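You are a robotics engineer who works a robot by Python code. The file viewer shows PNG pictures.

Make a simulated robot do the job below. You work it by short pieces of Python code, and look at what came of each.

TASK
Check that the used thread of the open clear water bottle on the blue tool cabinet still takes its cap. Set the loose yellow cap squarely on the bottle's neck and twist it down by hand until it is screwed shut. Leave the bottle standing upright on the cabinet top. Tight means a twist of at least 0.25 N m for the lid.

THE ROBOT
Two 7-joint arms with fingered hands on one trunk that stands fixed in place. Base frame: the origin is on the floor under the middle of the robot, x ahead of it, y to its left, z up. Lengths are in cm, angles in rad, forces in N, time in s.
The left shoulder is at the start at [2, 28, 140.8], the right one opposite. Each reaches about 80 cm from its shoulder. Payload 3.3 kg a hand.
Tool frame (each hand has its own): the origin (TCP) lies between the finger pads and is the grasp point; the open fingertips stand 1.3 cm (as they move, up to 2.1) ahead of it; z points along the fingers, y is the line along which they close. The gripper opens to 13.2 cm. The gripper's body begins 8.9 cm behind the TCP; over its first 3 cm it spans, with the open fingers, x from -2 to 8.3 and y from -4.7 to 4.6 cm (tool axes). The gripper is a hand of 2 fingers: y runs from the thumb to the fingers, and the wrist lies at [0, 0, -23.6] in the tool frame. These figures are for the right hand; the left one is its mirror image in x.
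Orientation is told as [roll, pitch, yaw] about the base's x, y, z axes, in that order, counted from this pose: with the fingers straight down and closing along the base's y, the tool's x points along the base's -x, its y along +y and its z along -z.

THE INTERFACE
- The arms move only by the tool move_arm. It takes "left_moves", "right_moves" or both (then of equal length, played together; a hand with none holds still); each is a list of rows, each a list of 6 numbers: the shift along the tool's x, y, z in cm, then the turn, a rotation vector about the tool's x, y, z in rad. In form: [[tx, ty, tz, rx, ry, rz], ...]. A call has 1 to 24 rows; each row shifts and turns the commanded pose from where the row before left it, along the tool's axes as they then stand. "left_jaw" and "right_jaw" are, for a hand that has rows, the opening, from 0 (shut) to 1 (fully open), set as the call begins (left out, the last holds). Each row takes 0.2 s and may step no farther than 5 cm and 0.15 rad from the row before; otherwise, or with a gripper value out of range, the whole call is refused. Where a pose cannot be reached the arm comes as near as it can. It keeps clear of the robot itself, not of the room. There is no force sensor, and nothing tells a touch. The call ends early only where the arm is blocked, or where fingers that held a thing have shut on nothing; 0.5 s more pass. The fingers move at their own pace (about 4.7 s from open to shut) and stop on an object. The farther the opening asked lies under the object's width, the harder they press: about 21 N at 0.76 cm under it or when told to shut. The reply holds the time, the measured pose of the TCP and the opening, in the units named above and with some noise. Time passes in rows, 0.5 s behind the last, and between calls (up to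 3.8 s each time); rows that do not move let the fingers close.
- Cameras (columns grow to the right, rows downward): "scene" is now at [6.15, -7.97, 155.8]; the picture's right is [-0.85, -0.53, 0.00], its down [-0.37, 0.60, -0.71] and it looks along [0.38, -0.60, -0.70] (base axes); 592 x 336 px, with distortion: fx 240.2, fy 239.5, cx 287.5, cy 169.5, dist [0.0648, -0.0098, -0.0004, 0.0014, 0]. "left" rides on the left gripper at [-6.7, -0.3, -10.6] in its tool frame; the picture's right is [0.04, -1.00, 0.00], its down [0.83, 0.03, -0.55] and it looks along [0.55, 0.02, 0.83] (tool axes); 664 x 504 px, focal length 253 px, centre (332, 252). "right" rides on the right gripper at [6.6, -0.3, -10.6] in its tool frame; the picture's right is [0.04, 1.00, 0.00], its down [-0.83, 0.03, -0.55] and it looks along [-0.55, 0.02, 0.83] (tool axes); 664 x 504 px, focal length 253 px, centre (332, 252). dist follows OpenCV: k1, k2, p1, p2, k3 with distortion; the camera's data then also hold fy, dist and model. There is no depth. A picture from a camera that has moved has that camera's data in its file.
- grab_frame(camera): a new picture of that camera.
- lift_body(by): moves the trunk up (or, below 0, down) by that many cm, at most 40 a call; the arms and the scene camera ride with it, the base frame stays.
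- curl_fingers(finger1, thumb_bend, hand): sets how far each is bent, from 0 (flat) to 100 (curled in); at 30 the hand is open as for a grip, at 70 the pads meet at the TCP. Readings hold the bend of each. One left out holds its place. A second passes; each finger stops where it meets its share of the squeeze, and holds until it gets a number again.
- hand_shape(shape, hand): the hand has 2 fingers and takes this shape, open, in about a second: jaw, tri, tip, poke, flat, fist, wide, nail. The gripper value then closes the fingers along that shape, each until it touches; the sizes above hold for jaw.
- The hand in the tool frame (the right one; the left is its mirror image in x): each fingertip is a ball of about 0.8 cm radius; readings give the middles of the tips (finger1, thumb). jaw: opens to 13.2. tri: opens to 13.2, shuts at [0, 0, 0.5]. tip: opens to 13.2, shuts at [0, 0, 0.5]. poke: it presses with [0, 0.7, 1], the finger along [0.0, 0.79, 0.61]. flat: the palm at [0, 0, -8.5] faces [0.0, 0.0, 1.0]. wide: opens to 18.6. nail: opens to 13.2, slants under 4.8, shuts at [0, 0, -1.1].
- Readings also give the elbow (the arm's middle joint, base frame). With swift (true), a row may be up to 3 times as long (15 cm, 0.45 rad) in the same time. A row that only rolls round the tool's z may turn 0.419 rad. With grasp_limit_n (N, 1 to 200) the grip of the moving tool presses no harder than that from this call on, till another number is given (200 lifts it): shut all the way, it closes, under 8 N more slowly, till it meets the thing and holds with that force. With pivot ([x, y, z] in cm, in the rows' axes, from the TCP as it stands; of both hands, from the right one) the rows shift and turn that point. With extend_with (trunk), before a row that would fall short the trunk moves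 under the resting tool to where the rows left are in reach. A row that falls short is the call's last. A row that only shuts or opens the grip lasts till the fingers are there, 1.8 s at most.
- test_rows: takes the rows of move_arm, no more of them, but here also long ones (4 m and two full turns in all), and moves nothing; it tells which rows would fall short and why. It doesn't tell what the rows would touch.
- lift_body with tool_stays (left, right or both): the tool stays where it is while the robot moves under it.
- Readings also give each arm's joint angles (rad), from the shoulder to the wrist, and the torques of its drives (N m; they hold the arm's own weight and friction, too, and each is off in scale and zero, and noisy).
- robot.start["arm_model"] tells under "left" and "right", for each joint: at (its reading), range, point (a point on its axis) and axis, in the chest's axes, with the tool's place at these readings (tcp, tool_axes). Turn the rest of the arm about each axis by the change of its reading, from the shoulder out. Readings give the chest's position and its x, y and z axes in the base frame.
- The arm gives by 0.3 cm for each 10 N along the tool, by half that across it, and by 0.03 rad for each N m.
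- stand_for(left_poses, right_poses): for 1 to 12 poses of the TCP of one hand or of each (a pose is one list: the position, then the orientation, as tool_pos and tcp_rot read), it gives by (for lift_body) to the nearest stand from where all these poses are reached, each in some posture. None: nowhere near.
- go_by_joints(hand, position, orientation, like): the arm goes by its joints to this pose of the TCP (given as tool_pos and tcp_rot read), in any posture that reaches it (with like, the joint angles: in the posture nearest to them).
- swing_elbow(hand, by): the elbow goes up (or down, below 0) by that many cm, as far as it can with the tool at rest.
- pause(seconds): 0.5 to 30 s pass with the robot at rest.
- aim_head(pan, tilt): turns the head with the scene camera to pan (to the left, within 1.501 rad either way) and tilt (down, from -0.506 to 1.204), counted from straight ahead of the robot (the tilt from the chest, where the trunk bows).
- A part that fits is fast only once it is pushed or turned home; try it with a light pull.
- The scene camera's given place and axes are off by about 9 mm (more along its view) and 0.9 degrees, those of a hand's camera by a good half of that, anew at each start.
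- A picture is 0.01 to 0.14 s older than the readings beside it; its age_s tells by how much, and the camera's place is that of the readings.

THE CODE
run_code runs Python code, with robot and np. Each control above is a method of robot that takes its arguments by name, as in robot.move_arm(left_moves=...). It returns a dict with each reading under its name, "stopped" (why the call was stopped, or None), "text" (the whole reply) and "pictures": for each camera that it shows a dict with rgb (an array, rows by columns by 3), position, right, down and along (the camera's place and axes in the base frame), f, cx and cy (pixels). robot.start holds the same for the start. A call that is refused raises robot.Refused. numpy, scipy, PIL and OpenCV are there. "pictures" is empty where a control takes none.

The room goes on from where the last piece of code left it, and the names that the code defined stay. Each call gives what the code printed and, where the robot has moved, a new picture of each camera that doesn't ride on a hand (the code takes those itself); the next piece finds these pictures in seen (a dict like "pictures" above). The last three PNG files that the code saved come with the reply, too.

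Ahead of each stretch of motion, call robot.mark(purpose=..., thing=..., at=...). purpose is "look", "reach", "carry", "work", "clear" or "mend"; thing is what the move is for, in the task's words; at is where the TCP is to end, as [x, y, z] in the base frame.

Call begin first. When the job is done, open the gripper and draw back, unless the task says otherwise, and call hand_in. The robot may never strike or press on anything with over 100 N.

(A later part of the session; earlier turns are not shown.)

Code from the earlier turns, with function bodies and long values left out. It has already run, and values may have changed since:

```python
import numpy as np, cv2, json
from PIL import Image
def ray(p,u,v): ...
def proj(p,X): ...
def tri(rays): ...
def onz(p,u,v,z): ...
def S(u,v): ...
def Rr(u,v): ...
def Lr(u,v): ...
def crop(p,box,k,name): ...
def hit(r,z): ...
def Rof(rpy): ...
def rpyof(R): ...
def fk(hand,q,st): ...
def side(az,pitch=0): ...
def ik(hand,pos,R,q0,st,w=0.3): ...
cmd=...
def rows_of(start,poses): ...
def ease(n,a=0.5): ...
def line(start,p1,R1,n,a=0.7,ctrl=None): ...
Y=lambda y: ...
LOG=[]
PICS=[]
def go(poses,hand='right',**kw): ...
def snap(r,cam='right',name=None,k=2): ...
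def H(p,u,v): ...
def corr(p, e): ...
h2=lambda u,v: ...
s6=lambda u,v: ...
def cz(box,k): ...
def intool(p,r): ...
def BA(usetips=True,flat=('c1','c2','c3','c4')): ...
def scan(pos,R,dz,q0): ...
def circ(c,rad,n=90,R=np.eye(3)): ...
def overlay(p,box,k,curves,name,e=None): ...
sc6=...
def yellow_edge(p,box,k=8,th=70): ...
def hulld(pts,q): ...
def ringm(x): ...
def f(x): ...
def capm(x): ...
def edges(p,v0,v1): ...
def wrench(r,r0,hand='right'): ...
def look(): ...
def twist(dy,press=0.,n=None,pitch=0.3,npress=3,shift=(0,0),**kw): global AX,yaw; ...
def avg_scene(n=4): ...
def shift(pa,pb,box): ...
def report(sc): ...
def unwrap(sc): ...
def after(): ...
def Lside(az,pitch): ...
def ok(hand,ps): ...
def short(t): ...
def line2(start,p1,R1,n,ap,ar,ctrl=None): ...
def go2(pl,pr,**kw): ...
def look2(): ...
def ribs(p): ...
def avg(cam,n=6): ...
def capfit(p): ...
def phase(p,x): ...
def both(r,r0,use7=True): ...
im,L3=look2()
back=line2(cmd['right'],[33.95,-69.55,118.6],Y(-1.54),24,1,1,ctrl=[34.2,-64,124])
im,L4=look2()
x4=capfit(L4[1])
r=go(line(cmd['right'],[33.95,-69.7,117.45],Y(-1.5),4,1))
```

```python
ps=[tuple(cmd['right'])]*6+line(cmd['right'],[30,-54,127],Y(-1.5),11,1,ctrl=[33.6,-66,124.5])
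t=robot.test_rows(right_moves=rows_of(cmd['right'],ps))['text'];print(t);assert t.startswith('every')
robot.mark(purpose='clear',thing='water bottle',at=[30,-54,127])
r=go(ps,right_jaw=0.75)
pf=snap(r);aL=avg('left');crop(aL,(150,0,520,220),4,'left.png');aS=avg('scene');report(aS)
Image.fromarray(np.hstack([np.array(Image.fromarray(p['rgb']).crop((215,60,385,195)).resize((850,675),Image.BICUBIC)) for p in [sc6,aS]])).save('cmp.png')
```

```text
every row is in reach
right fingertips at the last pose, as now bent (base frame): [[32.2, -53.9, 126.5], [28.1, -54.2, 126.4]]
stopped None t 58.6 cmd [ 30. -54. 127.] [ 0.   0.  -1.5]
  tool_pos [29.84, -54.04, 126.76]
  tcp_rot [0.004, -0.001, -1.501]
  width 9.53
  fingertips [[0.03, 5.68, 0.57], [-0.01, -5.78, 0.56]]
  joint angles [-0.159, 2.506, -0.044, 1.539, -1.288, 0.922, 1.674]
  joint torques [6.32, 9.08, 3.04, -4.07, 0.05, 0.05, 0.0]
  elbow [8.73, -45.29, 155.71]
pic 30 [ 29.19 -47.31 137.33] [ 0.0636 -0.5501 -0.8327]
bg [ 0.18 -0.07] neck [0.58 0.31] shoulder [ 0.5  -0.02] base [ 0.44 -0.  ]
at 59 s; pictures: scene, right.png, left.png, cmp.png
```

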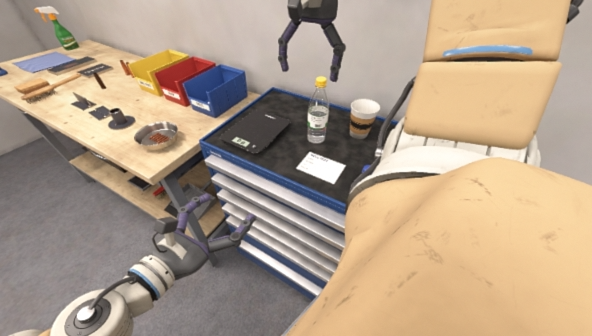

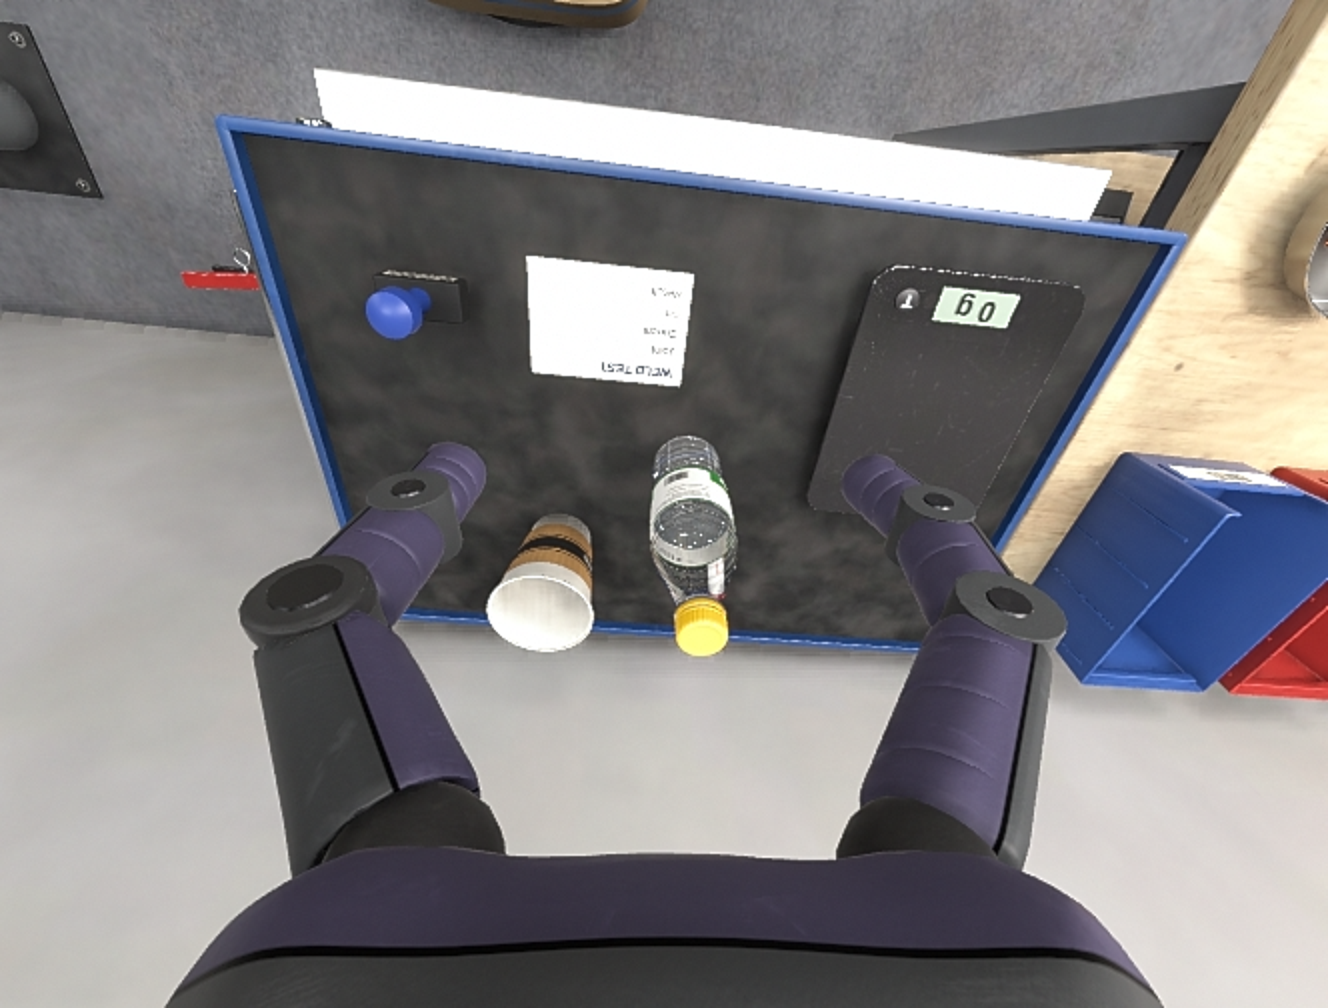

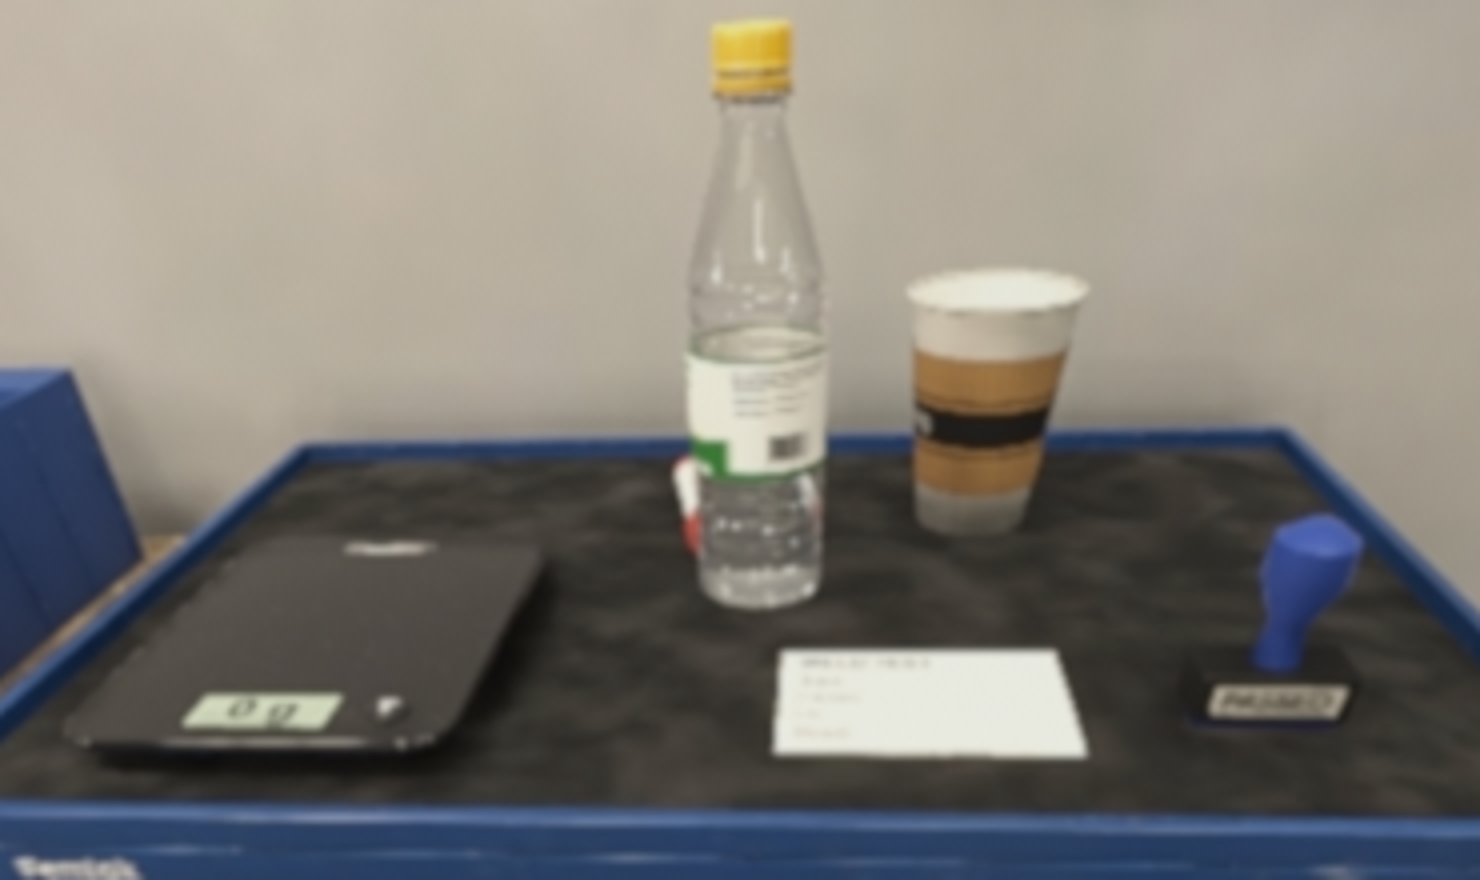

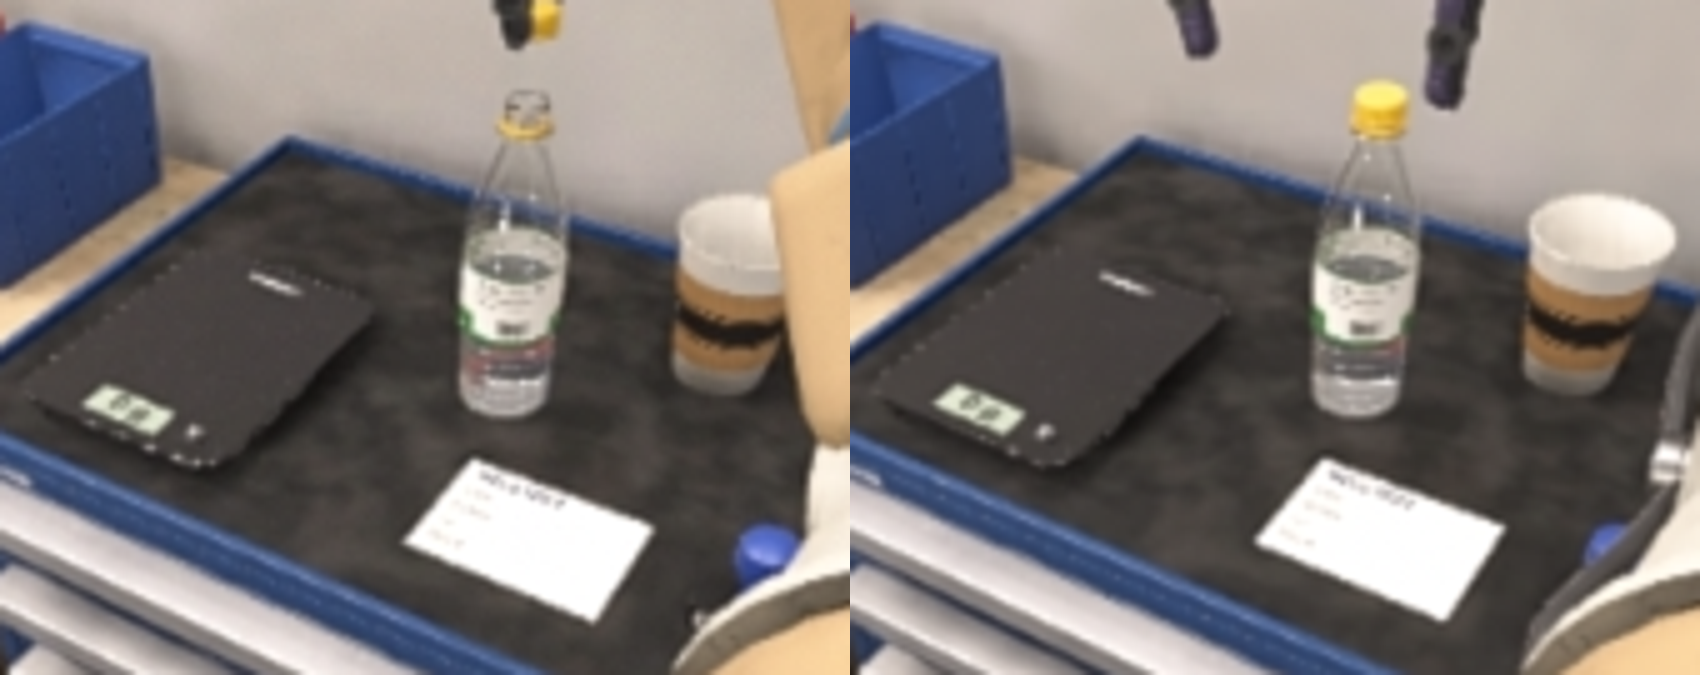

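Request:
hand_in()

```text
Handed in.
```

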